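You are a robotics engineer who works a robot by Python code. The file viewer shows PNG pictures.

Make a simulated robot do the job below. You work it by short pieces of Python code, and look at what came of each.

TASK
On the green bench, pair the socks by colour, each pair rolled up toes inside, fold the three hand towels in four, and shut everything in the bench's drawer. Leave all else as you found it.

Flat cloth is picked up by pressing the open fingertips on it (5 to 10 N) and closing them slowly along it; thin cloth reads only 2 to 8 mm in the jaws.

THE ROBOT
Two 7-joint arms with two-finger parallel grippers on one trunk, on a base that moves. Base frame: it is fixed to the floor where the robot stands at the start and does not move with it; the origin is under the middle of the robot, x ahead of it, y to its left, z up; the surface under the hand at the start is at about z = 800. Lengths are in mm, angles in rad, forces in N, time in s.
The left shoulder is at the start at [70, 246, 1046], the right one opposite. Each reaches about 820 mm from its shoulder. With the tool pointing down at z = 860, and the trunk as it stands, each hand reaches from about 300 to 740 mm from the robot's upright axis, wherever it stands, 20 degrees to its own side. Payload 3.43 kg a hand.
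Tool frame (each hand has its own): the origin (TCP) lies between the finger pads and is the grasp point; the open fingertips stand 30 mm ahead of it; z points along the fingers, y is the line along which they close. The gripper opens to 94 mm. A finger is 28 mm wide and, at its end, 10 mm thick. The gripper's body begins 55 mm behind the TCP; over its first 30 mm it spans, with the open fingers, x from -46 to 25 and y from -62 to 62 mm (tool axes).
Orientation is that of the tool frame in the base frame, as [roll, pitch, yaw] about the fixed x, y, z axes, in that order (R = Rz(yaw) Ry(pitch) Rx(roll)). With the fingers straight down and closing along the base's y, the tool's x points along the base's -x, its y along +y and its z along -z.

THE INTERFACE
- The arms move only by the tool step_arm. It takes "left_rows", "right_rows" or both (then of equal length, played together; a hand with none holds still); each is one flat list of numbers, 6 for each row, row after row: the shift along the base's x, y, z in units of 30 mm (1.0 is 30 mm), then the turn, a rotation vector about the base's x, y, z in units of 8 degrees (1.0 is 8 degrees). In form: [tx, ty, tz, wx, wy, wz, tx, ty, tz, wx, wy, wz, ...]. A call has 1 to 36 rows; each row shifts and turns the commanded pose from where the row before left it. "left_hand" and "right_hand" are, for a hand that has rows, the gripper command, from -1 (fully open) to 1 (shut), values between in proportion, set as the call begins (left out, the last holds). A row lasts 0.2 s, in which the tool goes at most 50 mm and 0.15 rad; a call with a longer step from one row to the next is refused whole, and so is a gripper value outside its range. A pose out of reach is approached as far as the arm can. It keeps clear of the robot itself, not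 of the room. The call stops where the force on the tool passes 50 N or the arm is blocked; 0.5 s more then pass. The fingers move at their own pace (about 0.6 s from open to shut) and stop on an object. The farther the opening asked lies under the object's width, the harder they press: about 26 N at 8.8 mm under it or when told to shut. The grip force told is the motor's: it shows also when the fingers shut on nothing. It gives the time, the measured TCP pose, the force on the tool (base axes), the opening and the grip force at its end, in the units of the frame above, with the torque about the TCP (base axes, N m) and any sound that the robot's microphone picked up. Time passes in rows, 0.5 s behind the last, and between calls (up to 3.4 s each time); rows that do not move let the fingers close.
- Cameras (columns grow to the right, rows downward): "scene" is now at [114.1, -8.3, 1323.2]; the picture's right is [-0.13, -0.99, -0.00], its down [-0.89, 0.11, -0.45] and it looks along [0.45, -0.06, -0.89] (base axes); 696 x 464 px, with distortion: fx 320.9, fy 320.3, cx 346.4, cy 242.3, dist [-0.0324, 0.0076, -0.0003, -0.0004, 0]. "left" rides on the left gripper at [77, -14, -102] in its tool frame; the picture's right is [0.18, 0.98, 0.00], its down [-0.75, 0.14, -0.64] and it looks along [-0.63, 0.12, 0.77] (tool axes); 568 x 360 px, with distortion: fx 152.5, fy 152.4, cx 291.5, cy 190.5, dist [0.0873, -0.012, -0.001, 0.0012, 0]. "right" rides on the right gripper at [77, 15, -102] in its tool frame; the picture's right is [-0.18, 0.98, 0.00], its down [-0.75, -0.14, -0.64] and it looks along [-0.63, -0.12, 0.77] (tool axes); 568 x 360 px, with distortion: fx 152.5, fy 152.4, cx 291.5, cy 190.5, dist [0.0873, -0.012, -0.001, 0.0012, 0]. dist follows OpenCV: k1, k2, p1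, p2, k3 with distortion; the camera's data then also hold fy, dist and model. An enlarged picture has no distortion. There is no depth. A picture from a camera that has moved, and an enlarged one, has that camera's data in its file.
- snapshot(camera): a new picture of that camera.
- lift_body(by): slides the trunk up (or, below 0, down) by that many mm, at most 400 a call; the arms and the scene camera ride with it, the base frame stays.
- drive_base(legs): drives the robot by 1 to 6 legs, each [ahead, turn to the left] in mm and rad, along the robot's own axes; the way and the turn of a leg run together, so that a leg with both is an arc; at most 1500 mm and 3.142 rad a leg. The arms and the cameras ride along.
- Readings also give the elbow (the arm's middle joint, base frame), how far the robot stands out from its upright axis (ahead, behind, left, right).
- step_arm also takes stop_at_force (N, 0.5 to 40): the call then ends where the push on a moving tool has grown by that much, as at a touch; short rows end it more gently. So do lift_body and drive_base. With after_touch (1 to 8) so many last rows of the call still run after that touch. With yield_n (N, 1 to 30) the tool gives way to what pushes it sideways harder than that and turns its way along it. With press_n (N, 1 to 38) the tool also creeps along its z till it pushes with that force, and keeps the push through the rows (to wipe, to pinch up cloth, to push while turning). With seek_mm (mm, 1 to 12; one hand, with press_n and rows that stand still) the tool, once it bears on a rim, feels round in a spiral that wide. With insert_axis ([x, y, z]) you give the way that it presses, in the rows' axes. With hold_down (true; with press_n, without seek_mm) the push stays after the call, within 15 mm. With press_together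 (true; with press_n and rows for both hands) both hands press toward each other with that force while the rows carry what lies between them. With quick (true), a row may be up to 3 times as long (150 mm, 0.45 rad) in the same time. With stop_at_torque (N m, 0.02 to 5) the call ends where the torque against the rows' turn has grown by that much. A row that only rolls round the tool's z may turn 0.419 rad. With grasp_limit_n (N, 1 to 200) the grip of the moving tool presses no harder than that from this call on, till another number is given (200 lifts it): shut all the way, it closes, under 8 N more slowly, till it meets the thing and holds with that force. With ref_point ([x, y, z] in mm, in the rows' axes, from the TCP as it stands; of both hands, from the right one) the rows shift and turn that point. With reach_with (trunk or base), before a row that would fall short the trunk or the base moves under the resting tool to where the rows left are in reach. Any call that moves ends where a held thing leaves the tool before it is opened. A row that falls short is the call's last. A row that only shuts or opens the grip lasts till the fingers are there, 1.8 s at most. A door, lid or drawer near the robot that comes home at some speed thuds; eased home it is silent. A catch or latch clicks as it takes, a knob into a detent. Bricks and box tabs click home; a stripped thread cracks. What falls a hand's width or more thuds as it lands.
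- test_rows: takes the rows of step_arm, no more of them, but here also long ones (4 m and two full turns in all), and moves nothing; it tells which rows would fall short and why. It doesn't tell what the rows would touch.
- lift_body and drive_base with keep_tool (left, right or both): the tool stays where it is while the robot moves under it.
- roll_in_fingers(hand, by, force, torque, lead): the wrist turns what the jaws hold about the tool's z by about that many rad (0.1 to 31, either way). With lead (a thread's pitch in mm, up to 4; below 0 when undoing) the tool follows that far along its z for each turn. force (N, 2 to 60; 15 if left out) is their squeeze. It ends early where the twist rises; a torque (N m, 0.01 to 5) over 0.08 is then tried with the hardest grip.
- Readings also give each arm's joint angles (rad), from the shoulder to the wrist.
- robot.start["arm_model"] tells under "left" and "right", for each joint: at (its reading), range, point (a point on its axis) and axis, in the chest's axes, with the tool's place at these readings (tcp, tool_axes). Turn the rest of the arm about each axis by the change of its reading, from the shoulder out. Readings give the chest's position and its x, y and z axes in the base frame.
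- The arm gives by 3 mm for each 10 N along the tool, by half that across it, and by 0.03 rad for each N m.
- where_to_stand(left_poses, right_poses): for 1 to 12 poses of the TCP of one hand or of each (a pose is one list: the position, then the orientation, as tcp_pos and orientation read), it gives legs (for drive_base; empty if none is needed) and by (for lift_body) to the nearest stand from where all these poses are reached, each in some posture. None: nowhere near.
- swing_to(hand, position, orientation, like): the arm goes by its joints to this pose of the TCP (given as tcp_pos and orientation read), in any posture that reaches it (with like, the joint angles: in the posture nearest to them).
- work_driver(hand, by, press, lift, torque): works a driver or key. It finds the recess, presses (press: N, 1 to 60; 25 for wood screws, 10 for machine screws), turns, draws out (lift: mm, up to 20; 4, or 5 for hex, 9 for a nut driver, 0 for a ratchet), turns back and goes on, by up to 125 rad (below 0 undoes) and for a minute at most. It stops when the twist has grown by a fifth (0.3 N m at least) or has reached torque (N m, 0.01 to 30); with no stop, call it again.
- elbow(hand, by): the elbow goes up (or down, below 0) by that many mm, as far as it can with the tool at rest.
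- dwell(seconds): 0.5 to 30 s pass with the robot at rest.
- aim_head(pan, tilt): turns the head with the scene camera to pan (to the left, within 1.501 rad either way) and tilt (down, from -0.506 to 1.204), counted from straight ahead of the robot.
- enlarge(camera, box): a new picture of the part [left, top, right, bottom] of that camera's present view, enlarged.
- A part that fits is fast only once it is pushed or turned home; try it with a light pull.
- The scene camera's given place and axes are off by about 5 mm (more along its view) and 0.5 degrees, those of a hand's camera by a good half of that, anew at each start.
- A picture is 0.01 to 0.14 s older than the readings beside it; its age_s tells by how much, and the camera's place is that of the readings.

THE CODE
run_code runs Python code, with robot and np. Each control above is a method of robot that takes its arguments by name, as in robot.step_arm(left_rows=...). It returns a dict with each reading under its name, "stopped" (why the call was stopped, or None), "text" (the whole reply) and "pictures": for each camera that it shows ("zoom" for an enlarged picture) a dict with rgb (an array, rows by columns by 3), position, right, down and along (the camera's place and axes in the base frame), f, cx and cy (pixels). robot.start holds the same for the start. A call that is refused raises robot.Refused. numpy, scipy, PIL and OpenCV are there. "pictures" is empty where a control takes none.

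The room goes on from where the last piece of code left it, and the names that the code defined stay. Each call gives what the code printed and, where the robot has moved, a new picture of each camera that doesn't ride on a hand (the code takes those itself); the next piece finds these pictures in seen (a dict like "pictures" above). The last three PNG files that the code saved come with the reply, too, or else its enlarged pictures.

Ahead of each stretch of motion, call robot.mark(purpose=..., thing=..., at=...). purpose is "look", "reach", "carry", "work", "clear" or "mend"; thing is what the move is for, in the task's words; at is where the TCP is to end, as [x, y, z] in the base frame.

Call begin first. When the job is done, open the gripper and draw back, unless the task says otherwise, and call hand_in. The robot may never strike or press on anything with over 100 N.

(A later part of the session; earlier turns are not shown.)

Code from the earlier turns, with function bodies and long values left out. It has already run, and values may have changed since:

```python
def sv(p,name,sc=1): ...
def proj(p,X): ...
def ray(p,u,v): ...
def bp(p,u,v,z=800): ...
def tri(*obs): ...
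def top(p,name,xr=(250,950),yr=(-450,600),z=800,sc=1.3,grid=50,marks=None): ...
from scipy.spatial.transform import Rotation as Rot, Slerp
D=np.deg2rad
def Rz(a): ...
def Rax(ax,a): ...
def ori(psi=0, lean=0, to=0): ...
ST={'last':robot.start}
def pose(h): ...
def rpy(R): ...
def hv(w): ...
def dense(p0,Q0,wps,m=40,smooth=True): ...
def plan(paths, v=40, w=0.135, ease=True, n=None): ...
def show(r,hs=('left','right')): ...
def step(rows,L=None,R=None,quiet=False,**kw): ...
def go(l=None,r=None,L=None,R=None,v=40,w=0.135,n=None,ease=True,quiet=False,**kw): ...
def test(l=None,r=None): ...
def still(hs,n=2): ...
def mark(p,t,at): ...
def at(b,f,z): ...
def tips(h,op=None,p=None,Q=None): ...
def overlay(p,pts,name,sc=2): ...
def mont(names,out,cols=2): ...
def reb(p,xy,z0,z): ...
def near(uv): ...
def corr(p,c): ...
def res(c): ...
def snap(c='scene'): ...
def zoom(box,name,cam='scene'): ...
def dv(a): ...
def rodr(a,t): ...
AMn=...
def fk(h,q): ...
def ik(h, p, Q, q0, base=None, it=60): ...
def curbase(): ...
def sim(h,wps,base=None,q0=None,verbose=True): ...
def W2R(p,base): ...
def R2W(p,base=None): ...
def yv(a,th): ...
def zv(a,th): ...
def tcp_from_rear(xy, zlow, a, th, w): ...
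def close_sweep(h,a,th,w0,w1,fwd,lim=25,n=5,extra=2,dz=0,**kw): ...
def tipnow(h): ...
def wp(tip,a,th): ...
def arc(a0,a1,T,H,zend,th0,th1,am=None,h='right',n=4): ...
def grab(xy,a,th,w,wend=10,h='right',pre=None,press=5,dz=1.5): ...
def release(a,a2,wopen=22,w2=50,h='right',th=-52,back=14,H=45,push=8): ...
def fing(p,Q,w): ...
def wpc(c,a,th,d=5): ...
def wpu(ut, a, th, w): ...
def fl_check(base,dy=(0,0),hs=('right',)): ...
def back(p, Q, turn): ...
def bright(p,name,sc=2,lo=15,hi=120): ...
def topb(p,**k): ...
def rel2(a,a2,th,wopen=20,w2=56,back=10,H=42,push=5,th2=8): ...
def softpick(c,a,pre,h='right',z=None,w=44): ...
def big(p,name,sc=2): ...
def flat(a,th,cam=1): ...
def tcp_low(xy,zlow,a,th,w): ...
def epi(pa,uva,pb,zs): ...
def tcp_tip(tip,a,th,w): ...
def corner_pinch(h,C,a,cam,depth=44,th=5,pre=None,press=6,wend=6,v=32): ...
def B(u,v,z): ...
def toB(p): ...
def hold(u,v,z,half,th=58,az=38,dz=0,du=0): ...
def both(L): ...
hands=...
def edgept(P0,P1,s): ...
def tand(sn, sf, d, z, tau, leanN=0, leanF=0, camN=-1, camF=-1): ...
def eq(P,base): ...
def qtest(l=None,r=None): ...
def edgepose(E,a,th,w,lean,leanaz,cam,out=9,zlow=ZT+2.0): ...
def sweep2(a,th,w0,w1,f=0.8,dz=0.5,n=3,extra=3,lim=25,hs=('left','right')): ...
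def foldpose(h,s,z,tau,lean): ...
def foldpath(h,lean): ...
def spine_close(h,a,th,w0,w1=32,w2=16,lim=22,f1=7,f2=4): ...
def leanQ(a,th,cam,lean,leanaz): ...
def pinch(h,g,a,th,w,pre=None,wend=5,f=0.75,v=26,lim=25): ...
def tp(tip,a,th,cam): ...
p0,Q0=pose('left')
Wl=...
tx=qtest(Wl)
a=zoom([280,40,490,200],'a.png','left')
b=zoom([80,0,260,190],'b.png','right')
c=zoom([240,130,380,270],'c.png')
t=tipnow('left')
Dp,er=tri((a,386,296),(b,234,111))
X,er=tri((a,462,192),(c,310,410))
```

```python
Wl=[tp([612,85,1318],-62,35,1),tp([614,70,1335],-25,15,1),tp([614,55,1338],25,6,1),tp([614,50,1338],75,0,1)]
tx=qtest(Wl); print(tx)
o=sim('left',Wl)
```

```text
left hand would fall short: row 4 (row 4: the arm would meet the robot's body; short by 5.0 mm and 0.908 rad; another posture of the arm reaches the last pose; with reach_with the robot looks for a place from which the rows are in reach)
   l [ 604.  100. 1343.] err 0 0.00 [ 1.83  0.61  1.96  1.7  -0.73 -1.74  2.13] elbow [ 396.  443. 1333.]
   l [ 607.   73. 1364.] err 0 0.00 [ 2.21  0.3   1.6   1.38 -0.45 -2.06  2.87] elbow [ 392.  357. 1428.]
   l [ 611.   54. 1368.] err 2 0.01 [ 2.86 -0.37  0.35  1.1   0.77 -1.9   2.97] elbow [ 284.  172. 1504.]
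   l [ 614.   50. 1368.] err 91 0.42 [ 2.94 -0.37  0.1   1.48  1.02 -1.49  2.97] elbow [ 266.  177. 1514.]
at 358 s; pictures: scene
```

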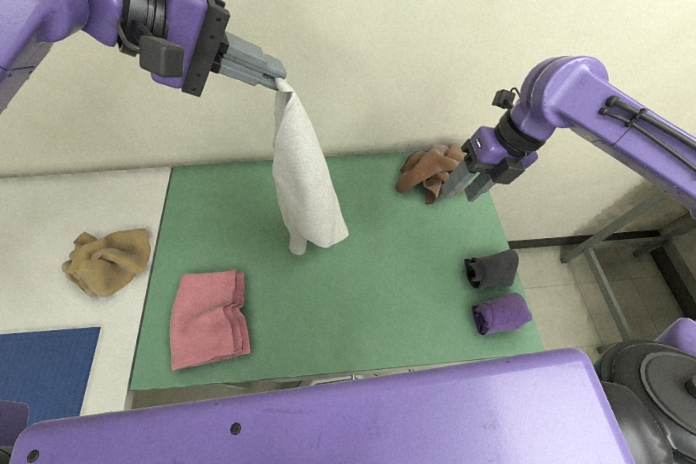

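```python
opts={
'A':[tp([615,100,1320],-62,70,1),tp([630,110,1335],-40,90,1),tp([640,120,1338],0,90,1),tp([640,130,1338],35,85,1),tp([640,140,1338],60,80,1)],
'B':[tp([615,110,1320],-55,60,1),tp([630,130,1335],-20,62,1),tp([640,140,1338],15,60,1),tp([640,150,1338],40,55,1),tp([640,150,1338],60,55,1)],
'C':[tp([615,110,1320],-55,40,1),tp([620,140,1335],-20,25,1),tp([620,160,1338],15,15,1),tp([620,160,1338],40,5,1),tp([620,160,1338],60,0,1)],
'D':[tp([615,100,1320],-66,80,1),tp([630,110,1335],-50,112,1),tp([640,120,1338],-10,115,1),tp([640,130,1338],30,100,1),tp([640,140,1338],60,85,1)],
}
for k,W in opts.items():
    print(k,qtest(W)[:330]); o=sim('left',W)
print(AMn['left']['rg'])
```

```text
A every row is in reach
   l [ 602.  125. 1330.] err 0 0.00 [ 1.34  0.93  2.25  2.06 -1.09 -1.    1.75] elbow [ 337.  513. 1231.]
   l [ 607.  129. 1335.] err 0 0.00 [ 1.14  0.99  2.29  2.34 -2.23 -0.71  2.56] elbow [ 315.  522. 1200.]
   l [ 610.  120. 1338.] err 0 0.00 [ 0.91  0.26  2.34  2.33 -2.72 -1.96  2.97] elbow [ 402.  356. 1100.]
   l [ 616.  113. 1341.] err 39 0.22 [ 0.97 -0.13  2.42  2.04 -2.83 -2.53  2.97] elbow [ 424.  245. 1115.]
   l [ 625.  114. 1343.] err 80 0.46 [ 1.07 -0.19  2.5   1.86 -2.83 -2.74  2.97] elbow [ 436.  232. 1144.]
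B left hand would fall short: row 3, 4, 5 (row 3: joint 7 at its end (1 is at the shoulder); short by 12.0 mm and 0.593 rad; another posture of the arm reaches the last pose; with reach_with the robot looks for a place from which the rows are in reach)
   l [ 600.  131. 1335.] err 0 0.00 [ 1.53  0.92  2.15  2.05 -1.11 -1.2   2.03] elbow [ 343.  510. 1266.]
   l [ 605.  139. 1349.] err 0 0.00 [ 2.57  0.84  1.17  2.19 -1.51 -0.99  2.97] elbow [ 275.  485. 1430.]
   l [ 615.  133. 1353.] err 53 0.23 [ 2.94  0.13  0.7   1.73 -0.79 -0.99  2.97] elbow [ 250.  302. 1536.]
   l [ 621.  134. 1355.] err 73 0.23 [ 2.94 -0.37  0.34  1.37 -0.1  -1.23  2.97] elbow [ 265.  171. 1512.]
   l [ 628.  129. 1355.] err 91 0.41 [ 2.94 -0.37  0.21  1.36  0.04 -1.33  2.97] elbow [ 265.  174. 1513.]
C left hand would fall short: row 5 (row 5: the arm would meet the robot's body; short by 2.0 mm and 0.332 rad; another posture of the arm reaches the last pose; with reach_with the robot looks for a place from which the rows are in reach)
   l [ 604.  126. 1343.] err 0 0.00 [ 1.79  0.73  1.99  1.81 -0.83 -1.65  2.19] elbow [ 377.  471. 1321.]
   l [ 608.  144. 1362.] err 0 0.00 [ 2.14  0.58  1.7   1.65 -0.67 -1.97  2.9 ] elbow [ 370.  433. 1399.]
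   l [ 612.  158. 1367.] err 0 0.00 [ 2.8   0.2   0.77  1.45 -0.07 -1.69  2.97] elbow [ 283.  326. 1521.]
   l [ 618.  158. 1368.] err 0 0.00 [ 2.9  -0.33  0.12  1.24  0.82 -1.88  2.97] elbow [ 275.  190. 1515.]
   l [ 620.  160. 1368.] err 41 0.14 [ 2.94 -0.37 -0.03  1.42  0.98 -1.76  2.97] elbow [ 266.  181. 1515.]
D left hand would fall short: row 5 (row 5: the arm would meet the robot's body; short by 2.0 mm and 0.105 rad; another posture of the arm reaches the last pose; with reach_with the robot looks for a place from which the rows are in reach)
   l [ 603.  127. 1325.] err 0 0.00 [ 1.15  0.94  2.36  2.08 -1.02 -0.82  1.48] elbow [ 326.  515. 1199.]
   l [ 612.  131. 1324.] err 0 0.00 [ 0.65  0.82  2.54  2.24 -2.34 -0.13  2.01] elbow [ 296.  489. 1105.]
   l [ 613.  125. 1325.] err 79 0.42 [ 0.51  0.3   2.54  2.42 -2.83 -1.06  2.27] elbow [288. 283. 991.]
   l [ 614.  115. 1333.] err 0 0.00 [ 0.44 -0.37  2.37  2.03 -1.82  1.56 -1.48] elbow [ 316.  166. 1029.]
   l [ 625.  114. 1341.] err 18 0.11 [ 0.98 -0.37  2.36  1.54 -2.58  2.83 -2.15] elbow [ 417.  176. 1135.]
[[-1.15192  2.96706]
 [-0.40143  2.56563]
 [-2.56563  2.56563]
 [ 0.03491  2.51327]
 [-2.86234  2.86234]
 [-2.86234  2.86234]
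 [-3.00197  3.00197]]
at 358 s; pictures: scene
```

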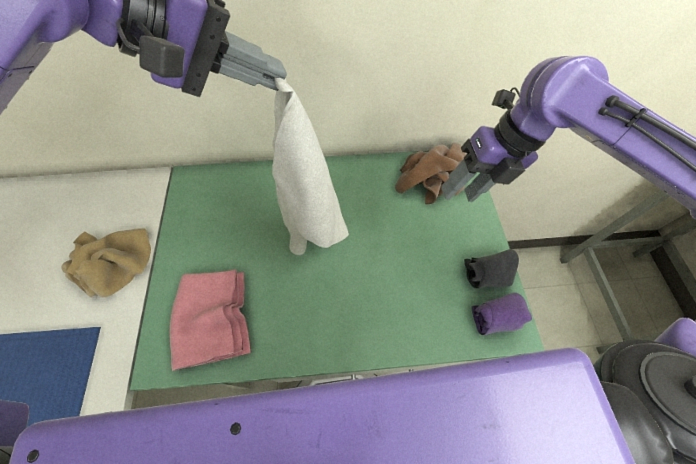

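```python
def side(az,pitch=0,roll=0):
    # fingers level toward az (pitch>0: up), camera on top, closing sideways; roll>0: top goes to the left
    z=dv(az)*np.cos(D(pitch))+np.array([0,0,np.sin(D(pitch))]); y=dv(az-90); x=np.cross(y,z)
    return Rax(z,-roll)@np.c_[x,y,z]
def ts(tip,az,pitch=0,roll=0):
    Q=side(az,pitch,roll); return (np.array(tip,float)-30*Q[:,2],Q)
print(side(0).round(2),np.linalg.det(side(0)))
Wl=[tp([615,100,1320],-62,70,1),tp([630,110,1335],-40,90,1),tp([640,115,1338],0,90,1),tp([645,120,1338],35,85,1),tp([645,120,1338],58,80,1)]
Wr=[ts([590,-185,1055],20,-62),ts([570,-160,1055],28,-42),ts([545,-120,1055],32,-24),ts([525,-70,1058],32,-10),ts([520,-35,1060],32,0)]
tx=qtest(Wl,Wr); print(tx)
```

```text
[[ 0.  0.  1.]
 [ 0. -1.  0.]
 [ 1.  0.  0.]] 1.0
right hand would fall short: row 2, 3, 4, 5 (row 2: joint 4 at its end (1 is at the shoulder); short by 27.0 mm and 0.297 rad; the last pose is in reach with the trunk moved by -450.0 mm; with reach_with the robot looks for a place from which the rows are in reach)
at 358 s; pictures: scene
```

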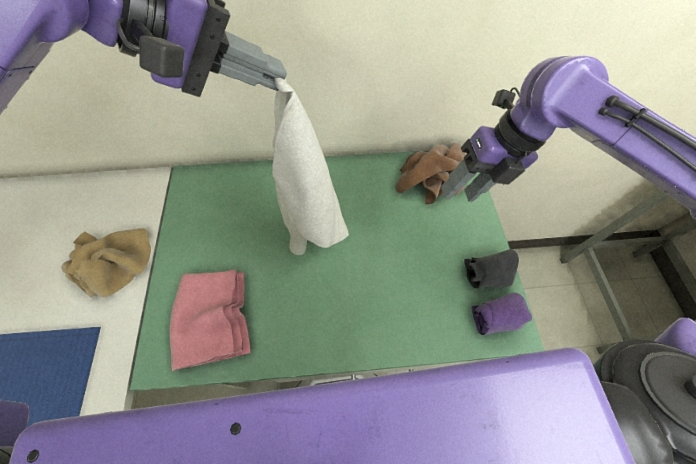

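```python
Wl=[tp([635,100,1320],-62,70,1),tp([670,110,1335],-40,90,1),tp([695,115,1338],0,90,1),tp([705,120,1338],35,85,1),tp([705,120,1338],56,80,1)]
Wr=[ts([610,-185,1055],20,-62),ts([615,-150,1055],26,-44),ts([610,-100,1055],30,-28),ts([595,-50,1058],30,-14),ts([580,-15,1060],30,-5)]
tx=qtest(Wl,Wr); print(tx)
o=sim('right',Wr+[ts([660,100,1060],20,0)])
```

```text
right hand would fall short: row 3, 4, 5 (row 3: joint 4 at its end (1 is at the shoulder); short by 47.0 mm and 0.279 rad; another posture of the arm reaches the last pose; with reach_with the robot looks for a place from which the rows are in reach)
   r [ 597. -190. 1081.] err 0 0.00 [ 1.1   1.45  2.02  2.38 -1.52 -1.45 -2.  ] elbow [ 314. -491. 1241.]
   r [ 596. -159. 1076.] err 7 0.01 [ 1.05  1.53  1.9   2.48 -2.03 -1.   -2.02] elbow [ 294. -497. 1246.]
   r [ 587. -113. 1069.] err 21 0.01 [ 1.06  1.44  1.66  2.48 -2.77 -0.77 -1.68] elbow [ 313. -490. 1227.]
   r [ 570.  -65. 1065.] err 32 0.12 [ 0.13  1.02  2.54  2.48 -2.83 -0.93 -2.  ] elbow [ 296. -446. 1095.]
   r [ 554.  -30. 1063.] err 45 0.23 [ 0.11  0.84  2.54  2.48 -2.83 -0.94 -2.15] elbow [ 293. -412. 1055.]
   r [ 632.   90. 1060.] err 35 0.40 [ 0.18  0.24  2.54  2.09 -2.83 -0.86 -2.66] elbow [ 301. -290.  987.]
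at 358 s; pictures: scene
```

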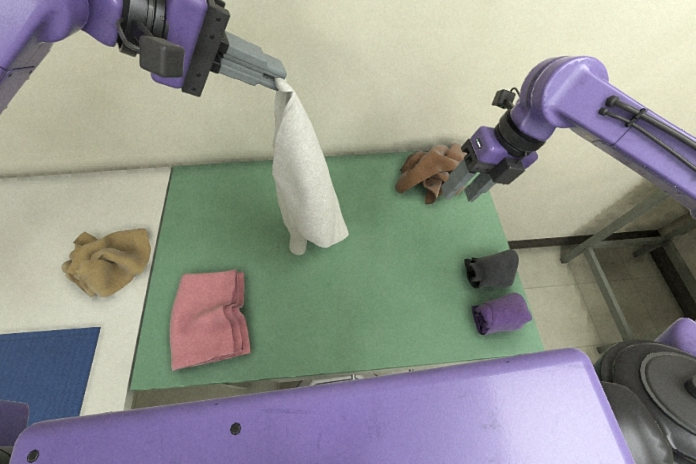

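```python
def tr(tip,a,th,roll):
    # flat(a,th,+1) rolled about the tool axis; roll>0 is counter-clockwise seen from above
    Q=flat(a,th,1); Q=Rax(Q[:,2],-roll)@Q; return (np.array(tip,float)-30*Q[:,2],Q)
T=[615,90,1335]
seqs={
'cw':[tr([612,92,1320],-68,45,-20),tr(T,-66,40,-100),tr(T,-66,40,-180),tr([600,120,1320],-55,75,-230),tr([590,150,1300],-48,105,-270),tr([580,170,1280],-60,85,-320),tr([560,175,1260],-70,55,-360)],
'cw2':[tr([612,92,1320],-68,45,-20),tr(T,-66,40,-100),tr(T,-66,40,-180),tr([600,120,1320],-40,60,-230),tr([590,150,1300],-40,60,-290),tr([580,170,1280],-60,55,-330),tr([560,175,1260],-70,55,-360)],
'ccw':[tr([615,100,1320],-62,70,0),tr([630,110,1335],-40,95,10),tr([640,115,1338],0,90,30),tr(T,-20,60,110),tr(T,-60,45,190),tr([590,150,1300],-60,50,100),tr([560,175,1260],-70,55,0)],
'ccw2':[tr([615,100,1320],-62,70,10),tr([620,100,1335],-55,100,60),tr(T,-60,75,130),tr(T,-66,45,195),tr([590,150,1300],-60,50,100),tr([560,175,1260],-70,55,0)],
}
for k,W in seqs.items():
    print(k,qtest(W)[:330])
t=robot.test_rows(left_rows=[0,0,0.1,0,0,0]); print({k:v for k,v in t.items() if k!='pictures'})
```

```text
cw left hand would fall short: row 5, 7 (row 5: joint 3, 5 at its end (1 is at the shoulder); short by 4.0 mm and 0.07 rad; another posture of the arm reaches the last pose; with reach_with the robot looks for a place from which the rows are in reach)
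cw2 left hand would fall short: row 6, 7 (row 6: joint 3, 7 at its end (1 is at the shoulder); short by 22.0 mm and 0.663 rad; another posture of the arm reaches the last pose; with reach_with the robot looks for a place from which the rows are in reach)
ccw every row is in reach
ccw2 every row is in reach
{'stopped': None, 'text': 'every row is in reach', 'every row is in reach': ''}
at 358 s; pictures: scene
```

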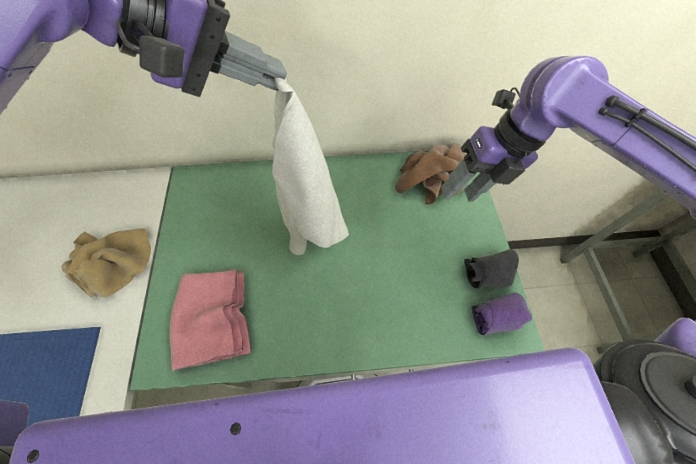

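```python
T=[615,110,1338]
Wr=[ts([595,-178,1058],20,-80,-5),ts([598,-165,1060],60,-62,25),ts([598,-150,1062],75,-45,25),ts([598,-130,1065],78,-30,10),ts([598,-110,1068],78,-20,0)]
for nm,Wl in {
 'a':[tr([615,100,1320],-62,70,0),tr([620,105,1335],-55,102,15),tr(T,-58,75,60),tr(T,-66,48,130),tr(T,-70,42,195)],
 'b':[tr([615,100,1320],-62,70,5),tr([620,105,1335],-55,100,40),tr(T,-60,75,95),tr(T,-66,48,150),tr(T,-70,42,195)],
 'c':[tr([615,100,1320],-62,70,10),tr([620,105,1335],-55,100,60),tr(T,-60,75,130),tr(T,-66,52,170),tr(T,-70,42,195)]}.items():
    print(nm,qtest(Wl)[:300])
print(qtest(None,Wr)[:300]); o=sim('right',Wr)
print([round(np.degrees(Rot.from_matrix(b[1]@a[1].T).magnitude())) for a,b in zip([pose('right')]+Wr,Wr)], round(np.degrees(Rot.from_matrix(Wr[-1][1]@pose('right')[1].T).magnitude())))
```

```text
a left hand would fall short: row 5 (row 5: joint 1, 7 at its end (1 is at the shoulder); short by 3.0 mm and 1.082 rad; another posture of the arm reaches the last pose; with reach_with the robot looks for a place from which the rows are in reach)
b left hand would fall short: row 4, 5 (row 4: joint 1, 7 at its end (1 is at the shoulder); short by 5.0 mm and 0.297 rad; another posture of the arm reaches the last pose; with reach_with the robot looks for a place from which the rows are in reach)
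c every row is in reach
right hand would fall short: row 2, 3, 4, 5 (row 2: joint 7 at its end (1 is at the shoulder); short by 1.0 mm and 0.279 rad; another posture of the arm reaches the last pose; with reach_with the robot looks for a place from which the rows are in reach)
   r [ 590. -180. 1088.] err 0 0.00 [ 1.24  1.24  1.98  2.21 -1.09 -1.92 -1.73] elbow [ 370. -465. 1229.]
   r [ 591. -177. 1086.] err 31 0.13 [ 0.72  1.2   2.54  2.27 -1.19 -1.77 -2.97] elbow [ 350. -466. 1181.]
   r [ 593. -170. 1083.] err 87 0.36 [ 0.73  1.1   2.54  2.34 -1.25 -1.68 -2.97] elbow [ 367. -451. 1163.]
   r [ 593. -155. 1080.] err 0 0.00 [ 2.69  0.7  -0.19  2.12 -2.56  0.88 -2.85] elbow [ 366. -391. 1440.]
   r [ 592. -138. 1078.] err 0 0.00 [ 2.59  0.81 -0.12  2.1  -2.5   0.95 -2.83] elbow [ 375. -411. 1409.]
[21, 71, 23, 20, 14] 90
at 358 s; pictures: scene
```

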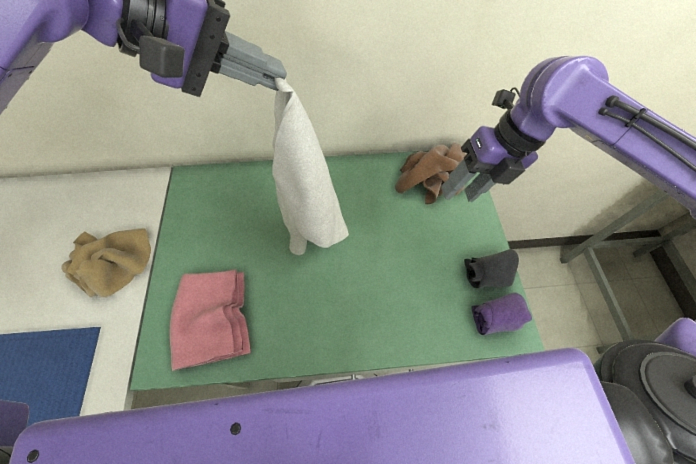

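```python
T=[625,105,1338]
Wl=[tr([614,95,1322],-72,45,-10),tr(T,-76,40,-90),tr(T,-80,40,-165)]
Wr=[tp([595,-180,1058],92,28,1),tp([610,-160,1060],88,45,1),tp([620,-135,1062],85,62,1)]
tx=qtest(Wl,Wr); print(tx)
if tx.startswith('every'):
    mark('work','white towel',Wl[-1][0])
    r=go(l=Wl,r=Wr,R=50,v=30,w=0.145)
    p=snap('scene'); big(p,'s.png',2); hands()
```

```text
every row is in reach
t=363.7 stop=None
 l p=[621.5, 124.0, 1362.1] o=[2.461, 0.168, 0.379] F=[1.0, -1.1, -0.3] op=4.3 g=25.8 q=[1.653, 0.531, 2.206, 1.501, -0.578, -1.972, -1.042]
 r p=[617.6, -161.5, 1077.3] o=[-2.059, 0.002, -0.084] F=[-1.7, -7.3, -5.2] op=50.3 g=0.1 q=[0.929, 1.433, 1.995, 1.927, -0.368, -1.045, -2.676]
  > left joints allow a turn about the tool's z of: [2.269, -5.236] | right joints allow a turn about the tool's z of: [5.76, -0.349]
at 366 s; pictures: scene, s.png, h.png
```

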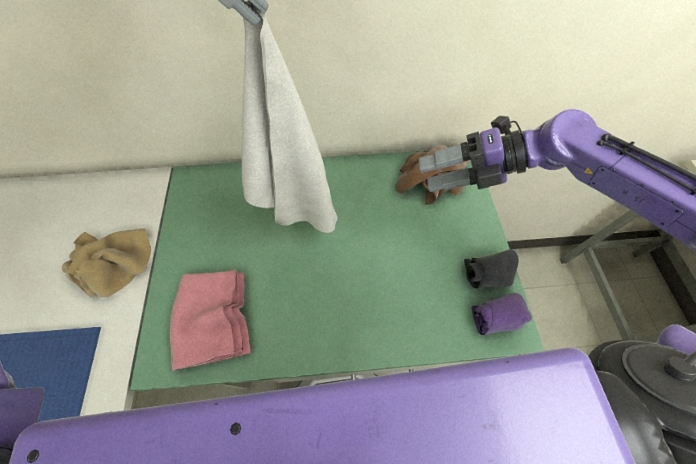

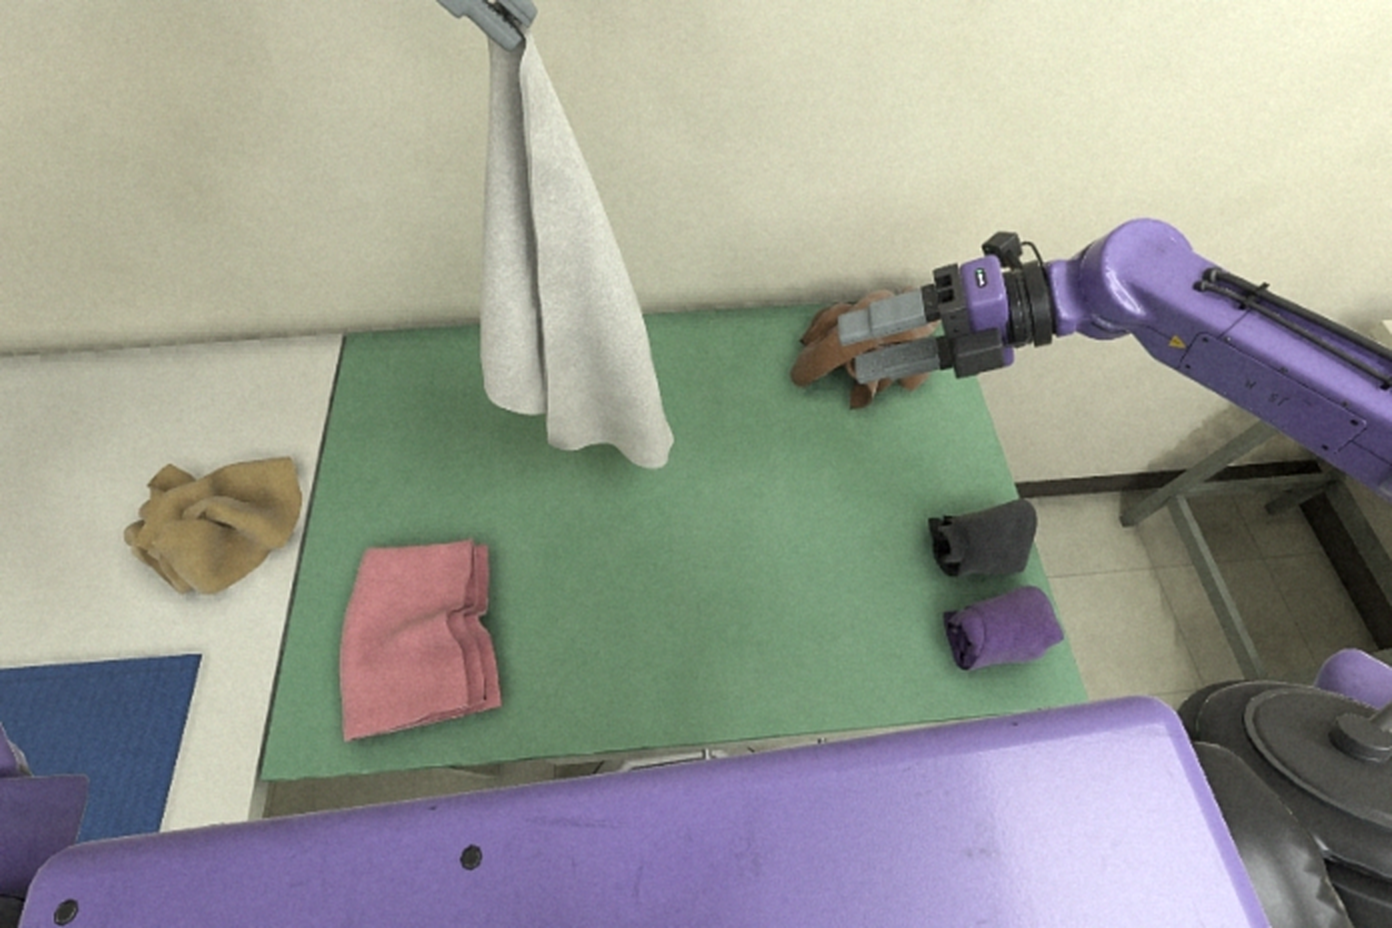

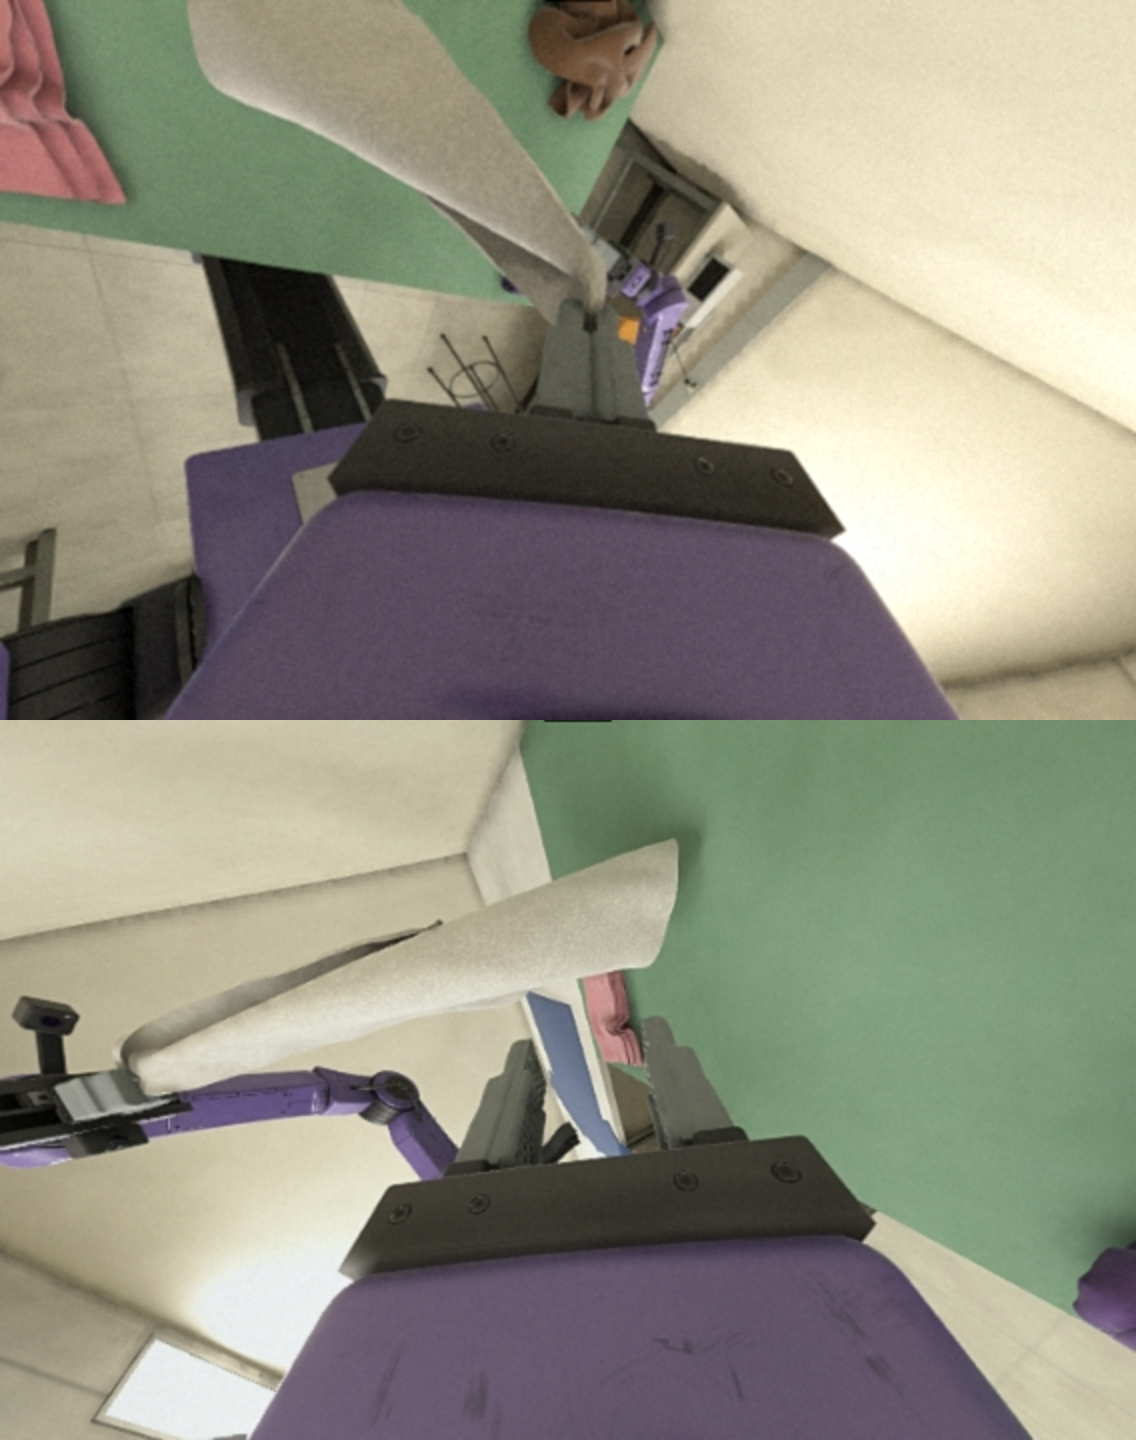

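```python
a=zoom([140,50,350,190],'a.png','right'); b=zoom([80,0,320,170],'b.png','left'); c=zoom([200,100,380,250],'c.png')
print(a['position'],b['position'],tipnow('left'))
```

```text
[ 687.2 -264.3 1112. ] [ 675.2  225.7 1418.3] [ 624.86254074  105.01955393 1339.11226442]
at 367 s; pictures: a.png, b.png, c.png
```

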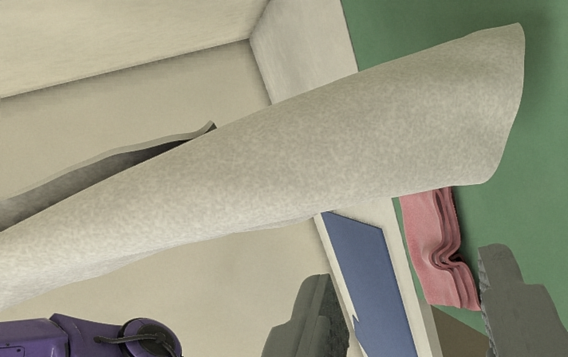

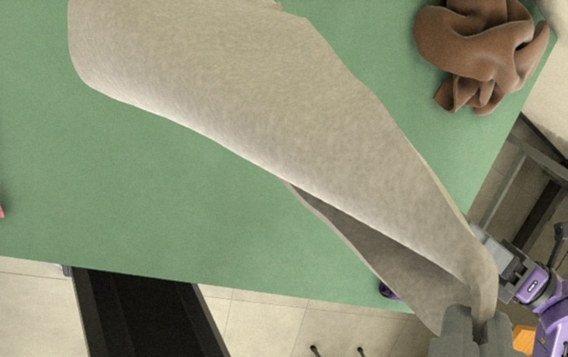

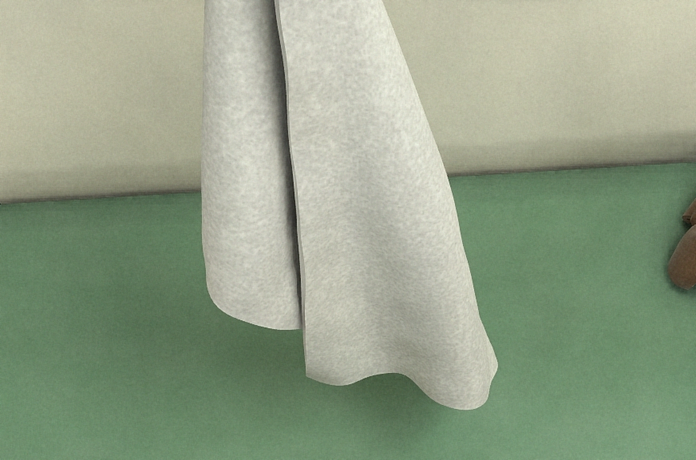

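```python
t=tipnow('left')
for nm,ob in {'B':[(a,211,122),(b,305,17)],'B2':[(a,211,122),(b,280,3)],'Rbulge':[(a,487,182),(c,470,409)],'C':[(a,518,24),(c,498,365)],'Lbulge':[(b,80,78),(c,213,305)],'D':[(a,315,216),(c,306,377)]}.items():
    X,er=tri(*ob); print(nm,X.round(),np.round(er,1),np.linalg.norm(X-t).round())
d=zoom([195,80,245,125],'a.png','right'); e_=zoom([180,0,270,70],'b.png','left')
top(snap('left'),'t.png',xr=(480,760),yr=(-50,280),z=1060,sc=2.5)
```

```text
B [ 687.   99. 1081.] [4.2 4.2] 266.0
B2 [ 685.  113. 1079.] [2.8 2.8] 267.0
Rbulge [591.  44. 893.] [2.3 2.3] 451.0
C [677.  31. 848.] [16.7 16.7] 499.0
Lbulge [ 585.  193. 1042.] [1.3 1.3] 312.0
D [ 572.  150. 1010.] [16.4 16.4] 337.0
at 367 s; pictures: a.png, b.png, t.png
```

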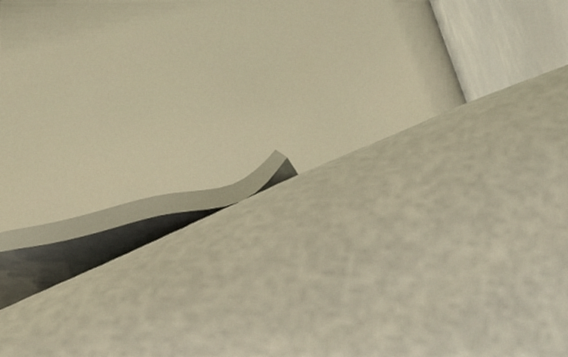

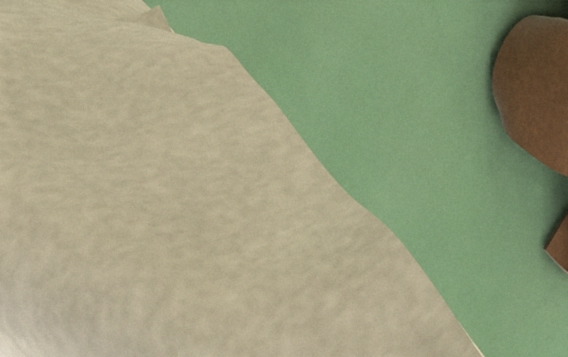

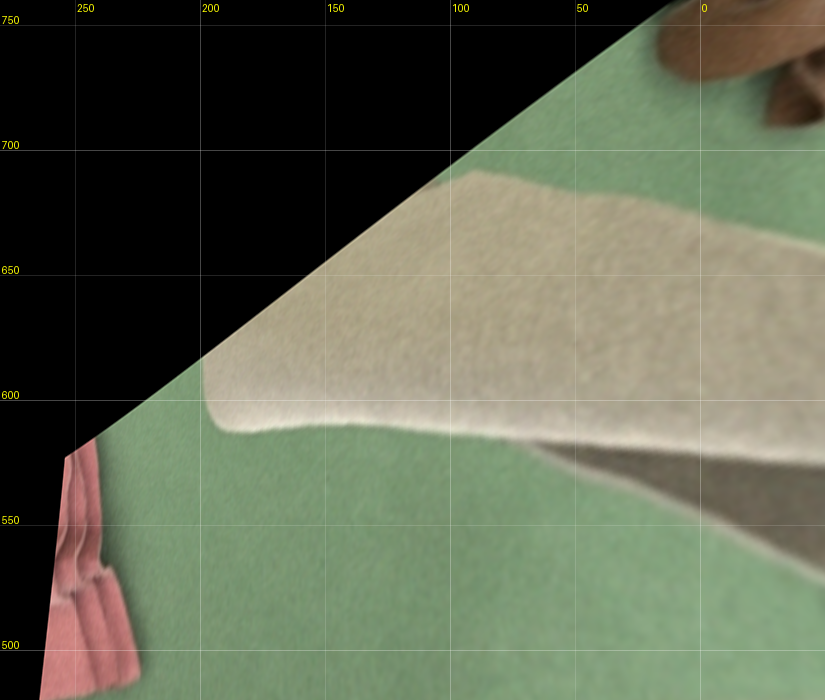

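```python
Wl=[tr([600,105,1339],-105,40,-165),tr([572,105,1339],-135,40,-165)]
Wr=[ts([612,-128,1070],84,-24,-110),ts([590,-105,1080],82,-15,-145)]
tx=qtest(Wl,Wr); print(tx); print(np.degrees(Rot.from_matrix(Wr[0][1]@pose('right')[1].T).magnitude()))
if tx.startswith('every'):
    mark('reach','white towel',[600,30,1090])
    r=go(l=Wl,r=Wr,v=30,w=0.11)
    p=snap('scene'); big(p,'s.png',2); hands()
```

```text
every row is in reach
20.82604625375172
t=370.2 stop=None
 l p=[584.6, 118.0, 1362.9] o=[2.461, 0.166, -0.586] F=[1.2, -1.5, -1.5] op=4.2 g=25.8 q=[1.888, 0.344, 1.85, 1.091, 0.38, -2.611, -1.543]
 r p=[586.1, -134.0, 1087.0] o=[-2.009, 0.909, -0.494] F=[-2.2, -6.1, -4.0] op=50.3 g=0.1 q=[0.909, 1.515, 1.885, 2.072, -0.063, -0.831, -2.101]
  > left joints allow a turn about the tool's z of: [1.745, -5.411] | right joints allow a turn about the tool's z of: [5.061, -0.873]
at 372 s; pictures: scene, s.png, h.png
```

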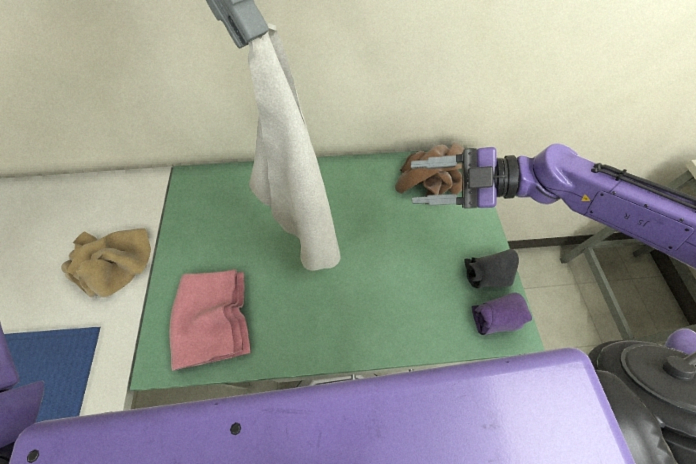

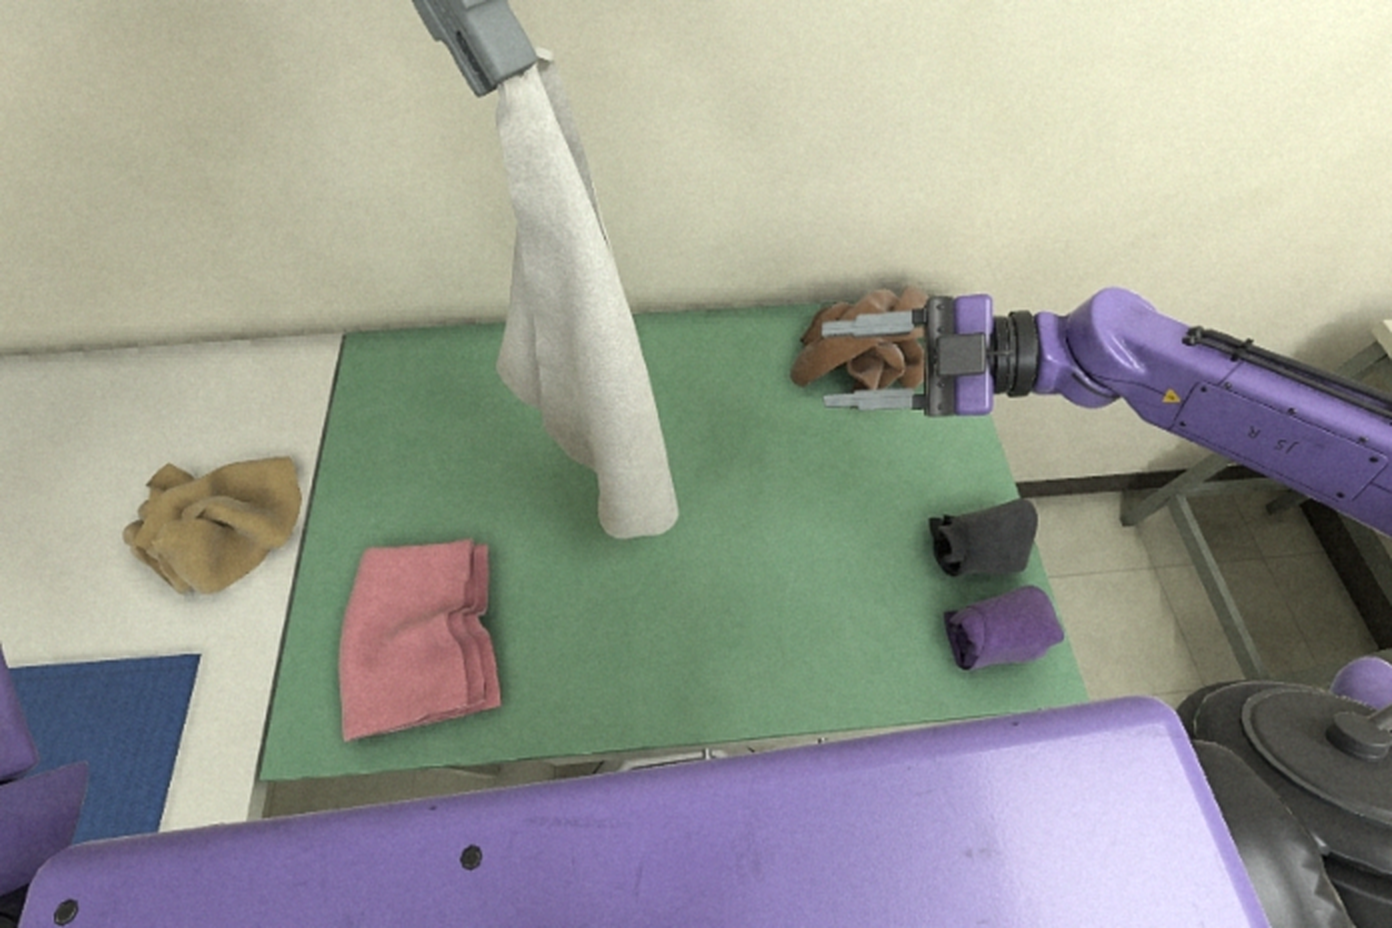

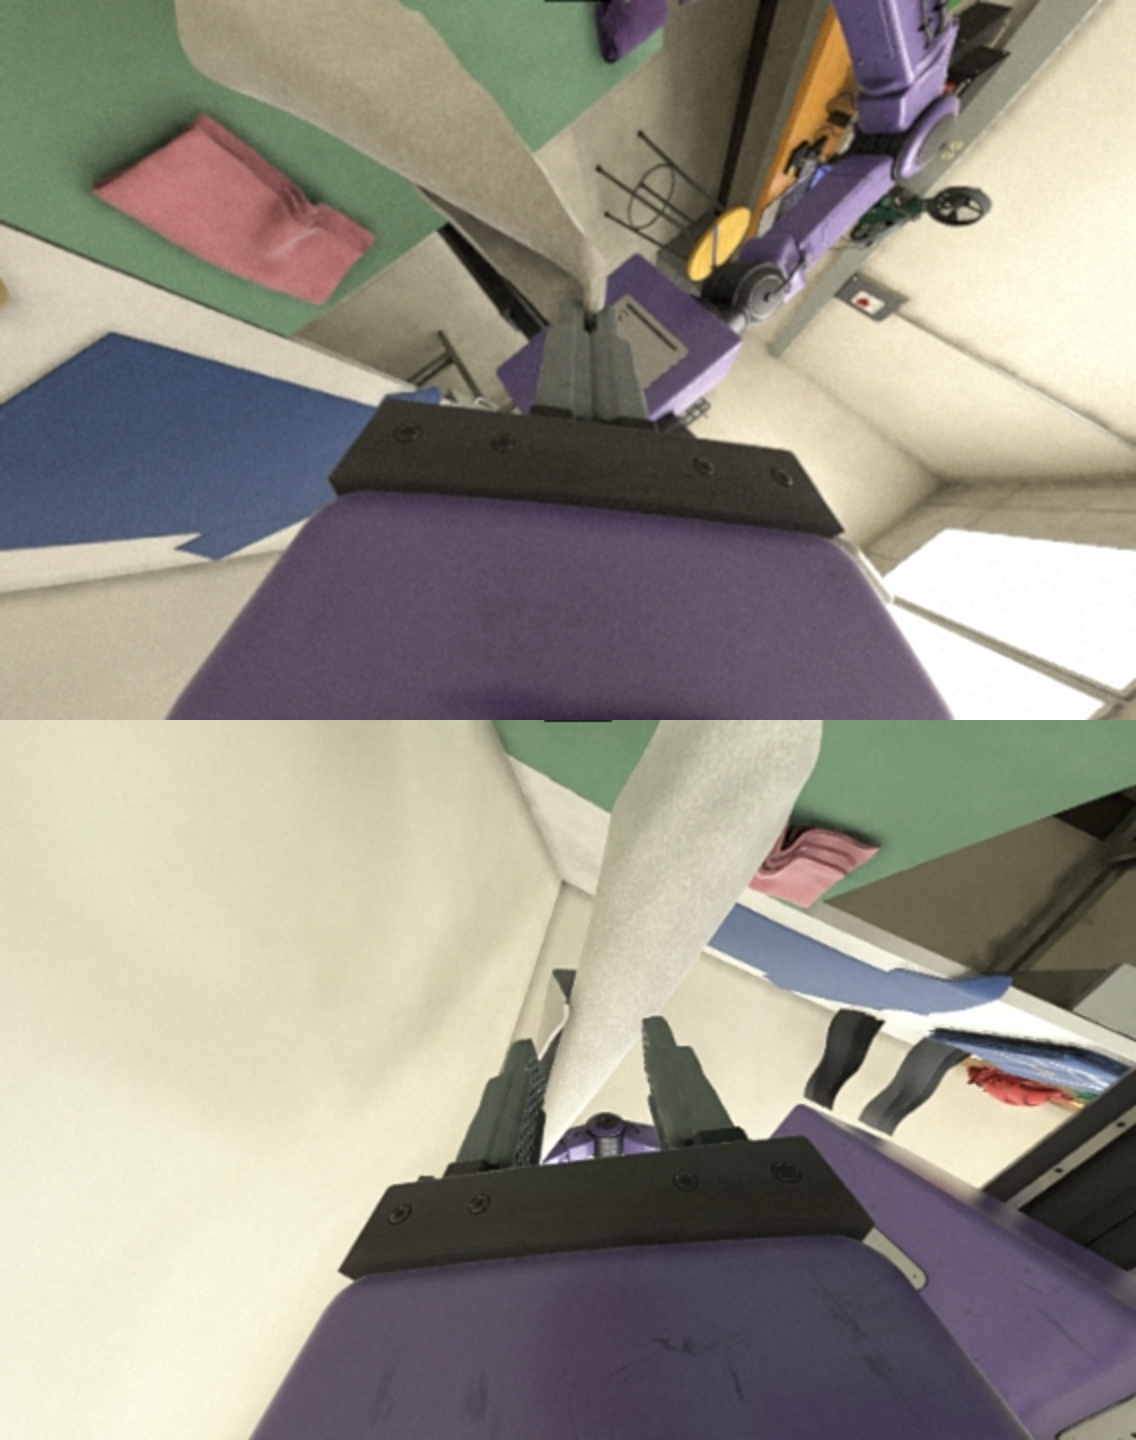

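```python
a=zoom([245,95,335,185],'a.png','right'); b=zoom([170,0,280,80],'b.png','left'); c=zoom([260,60,360,200],'c.png')
t=tipnow('left'); Bp=t+Rz(-55)@np.array([63,-6,-258.]); print(t,Bp,proj(a,Bp),proj(b,Bp),proj(c,Bp),a['position'])
```

```text
[ 570.9501437   104.40261048 1339.90451303] [ 602.17054692   49.35457307 1081.90451303] [271.46913789 195.79635309] [229.00072072  57.29434892] [393.49876589 382.27906744] [ 602.8 -253.9 1044.5]
at 373 s; pictures: a.png, b.png, c.png
```

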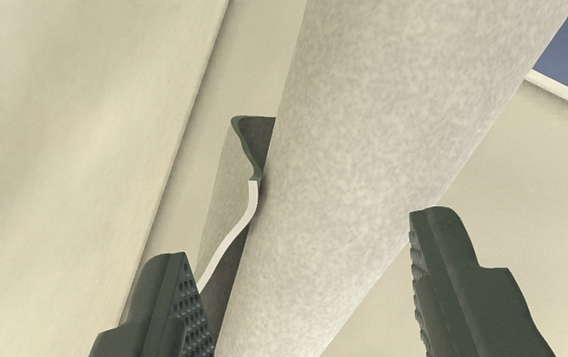

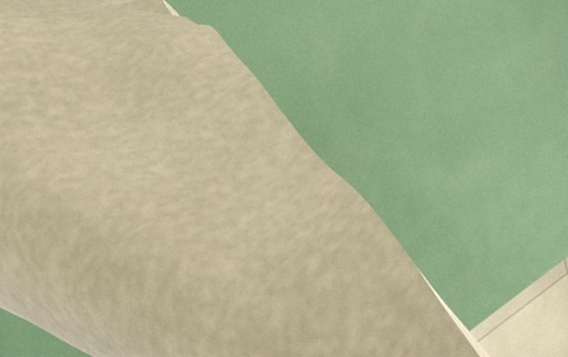

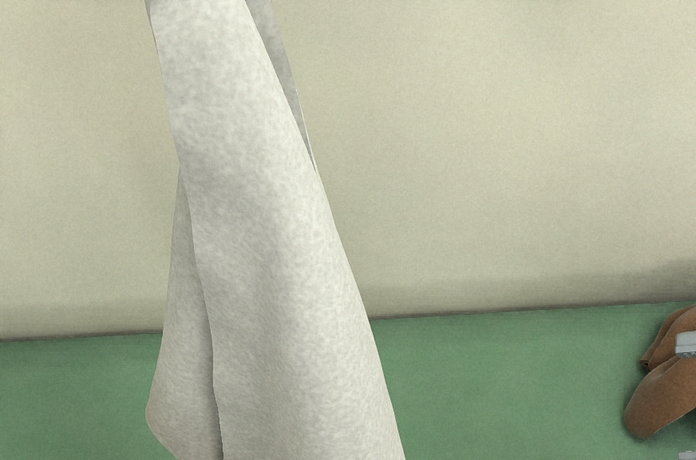

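```python
Bp,er=tri((a,253,181),(b,210,25)); print('B',Bp,er)
def poly(P,n=60):
    P=np.array(P,float); s=np.r_[0,np.cumsum(np.linalg.norm(np.diff(P,axis=0),axis=1))]; t=np.linspace(0,s[-1],n); return np.c_[np.interp(t,s,P[:,0]),np.interp(t,s,P[:,1])]
hb=poly([(210,25),(260,80),(325,163),(358,191),(415,260),(480,355)],200)
for uv in [(253,200),(248,218),(225,250),(201,288)]:
    best=min((tri((a,*uv),(b,*q)) for q in hb),key=lambda x:x[1][0]); print('hem',best[0].round(),np.round(best[1],1))
print('hem2 end',[ (a['position']+ray(a,235,120)*k).round() for k in (400,430,460)])
for uv in [(275,120),(262,180),(240,265),(217,350)]:
    d=ray(a,*uv); print('far sil',[(a['position']+d*(y-a['position'][1])/d[1]).round() for y in (20,50,80)])
for uv in [(410,240),(330,345),(470,160)]:
    d=ray(a,*uv); print('near sil',[(a['position']+d*(y-a['position'][1])/d[1]).round() for y in (40,80)])
for uv in [(317,175),(350,265),(378,350),(403,455)]:
    d=ray(c,*uv); print('right sil',[(c['position']+d*(x-c['position'][0])/d[0]).round() for x in (560,585)])
pr=snap('right'); w_=zoom([225,110,345,215],'a.png','right')
```

```text
B [ 610.99790502   50.11267695 1079.82851264] [1.72525411946951, 1.7252541194697697]
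hem [ 609.   51. 1087.] [0.1 0.1]
hem [ 608.   51. 1096.] [0. 0.]
hem [ 613.   56. 1116.] [0.1 0.1]
hem [ 617.   61. 1140.] [0. 0.]
hem2 end [array([ 639.,  144., 1063.]), array([ 641.,  174., 1064.]), array([ 644.,  204., 1065.])]
far sil [array([ 613.,   20., 1050.]), array([ 614.,   50., 1051.]), array([ 615.,   80., 1052.])]
far sil [array([ 608.,   20., 1074.]), array([ 609.,   50., 1077.]), array([ 610.,   80., 1080.])]
far sil [array([ 603.,   20., 1111.]), array([ 603.,   50., 1118.]), array([ 603.,   80., 1126.])]
far sil [array([ 598.,   20., 1153.]), array([ 598.,   50., 1164.]), array([ 597.,   80., 1176.])]
near sil [array([ 536.,   40., 1073.]), array([ 526.,   80., 1077.])]
near sil [array([ 547.,   40., 1135.]), array([ 540.,   80., 1147.])]
near sil [array([ 528.,   40., 1031.]), array([ 518.,   80., 1029.])]
right sil [array([ 560.,   68., 1254.]), array([ 585.,   72., 1232.])]
right sil [array([ 560.,   60., 1209.]), array([ 585.,   63., 1184.])]
right sil [array([ 560.,   52., 1157.]), array([ 585.,   54., 1128.])]
right sil [array([ 560.,   44., 1075.]), array([ 585.,   46., 1039.])]
at 373 s; pictures: a.png
```

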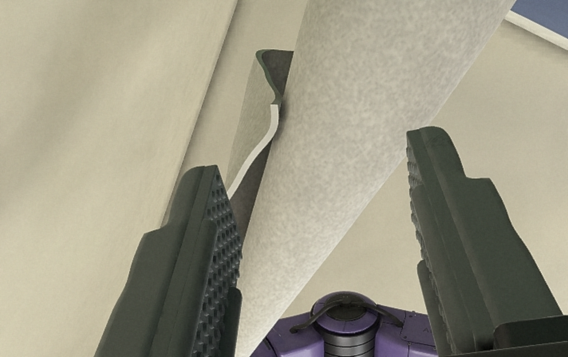

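```python
AZ=84;PI_=24;WW=30
def nearface(x,y,z,pitch=PI_): return ts(np.array([x,y,z])+dv(AZ-90)*WW/2,AZ,pitch,-180)
zz=side(AZ,PI_)[:,2]
E2=np.array([609.5,80,1150]); E1=E2-zz*42
Wr=[ts([608,-40,1100],AZ,8,-168),nearface(*E1)]
Wall=Wr+[nearface(*E2),nearface(620,73,1097)]
tx=qtest(None,Wall); print(tx,E1)
if tx.startswith('every'):
    r=go(r=Wr,R=WW,v=30,w=0.14)
    a=zoom([225,90,345,205],'a.png','right'); c=zoom([260,60,400,200],'c.png')
```

```text
every row is in reach [ 605.48935688   41.84127968 1132.91706099]
t=375.2 stop=None
 r p=[617.8, 13.4, 1121.0] o=[0.011, 1.155, 1.478] F=[-3.5, -4.1, -2.6] op=30.2 g=0.0 q=[0.726, 0.909, 1.977, 1.805, 0.552, -0.902, -2.119]
  > right joints allow a turn about the tool's z of: [5.411, -1.396]
at 375 s; pictures: scene, a.png, c.png
```

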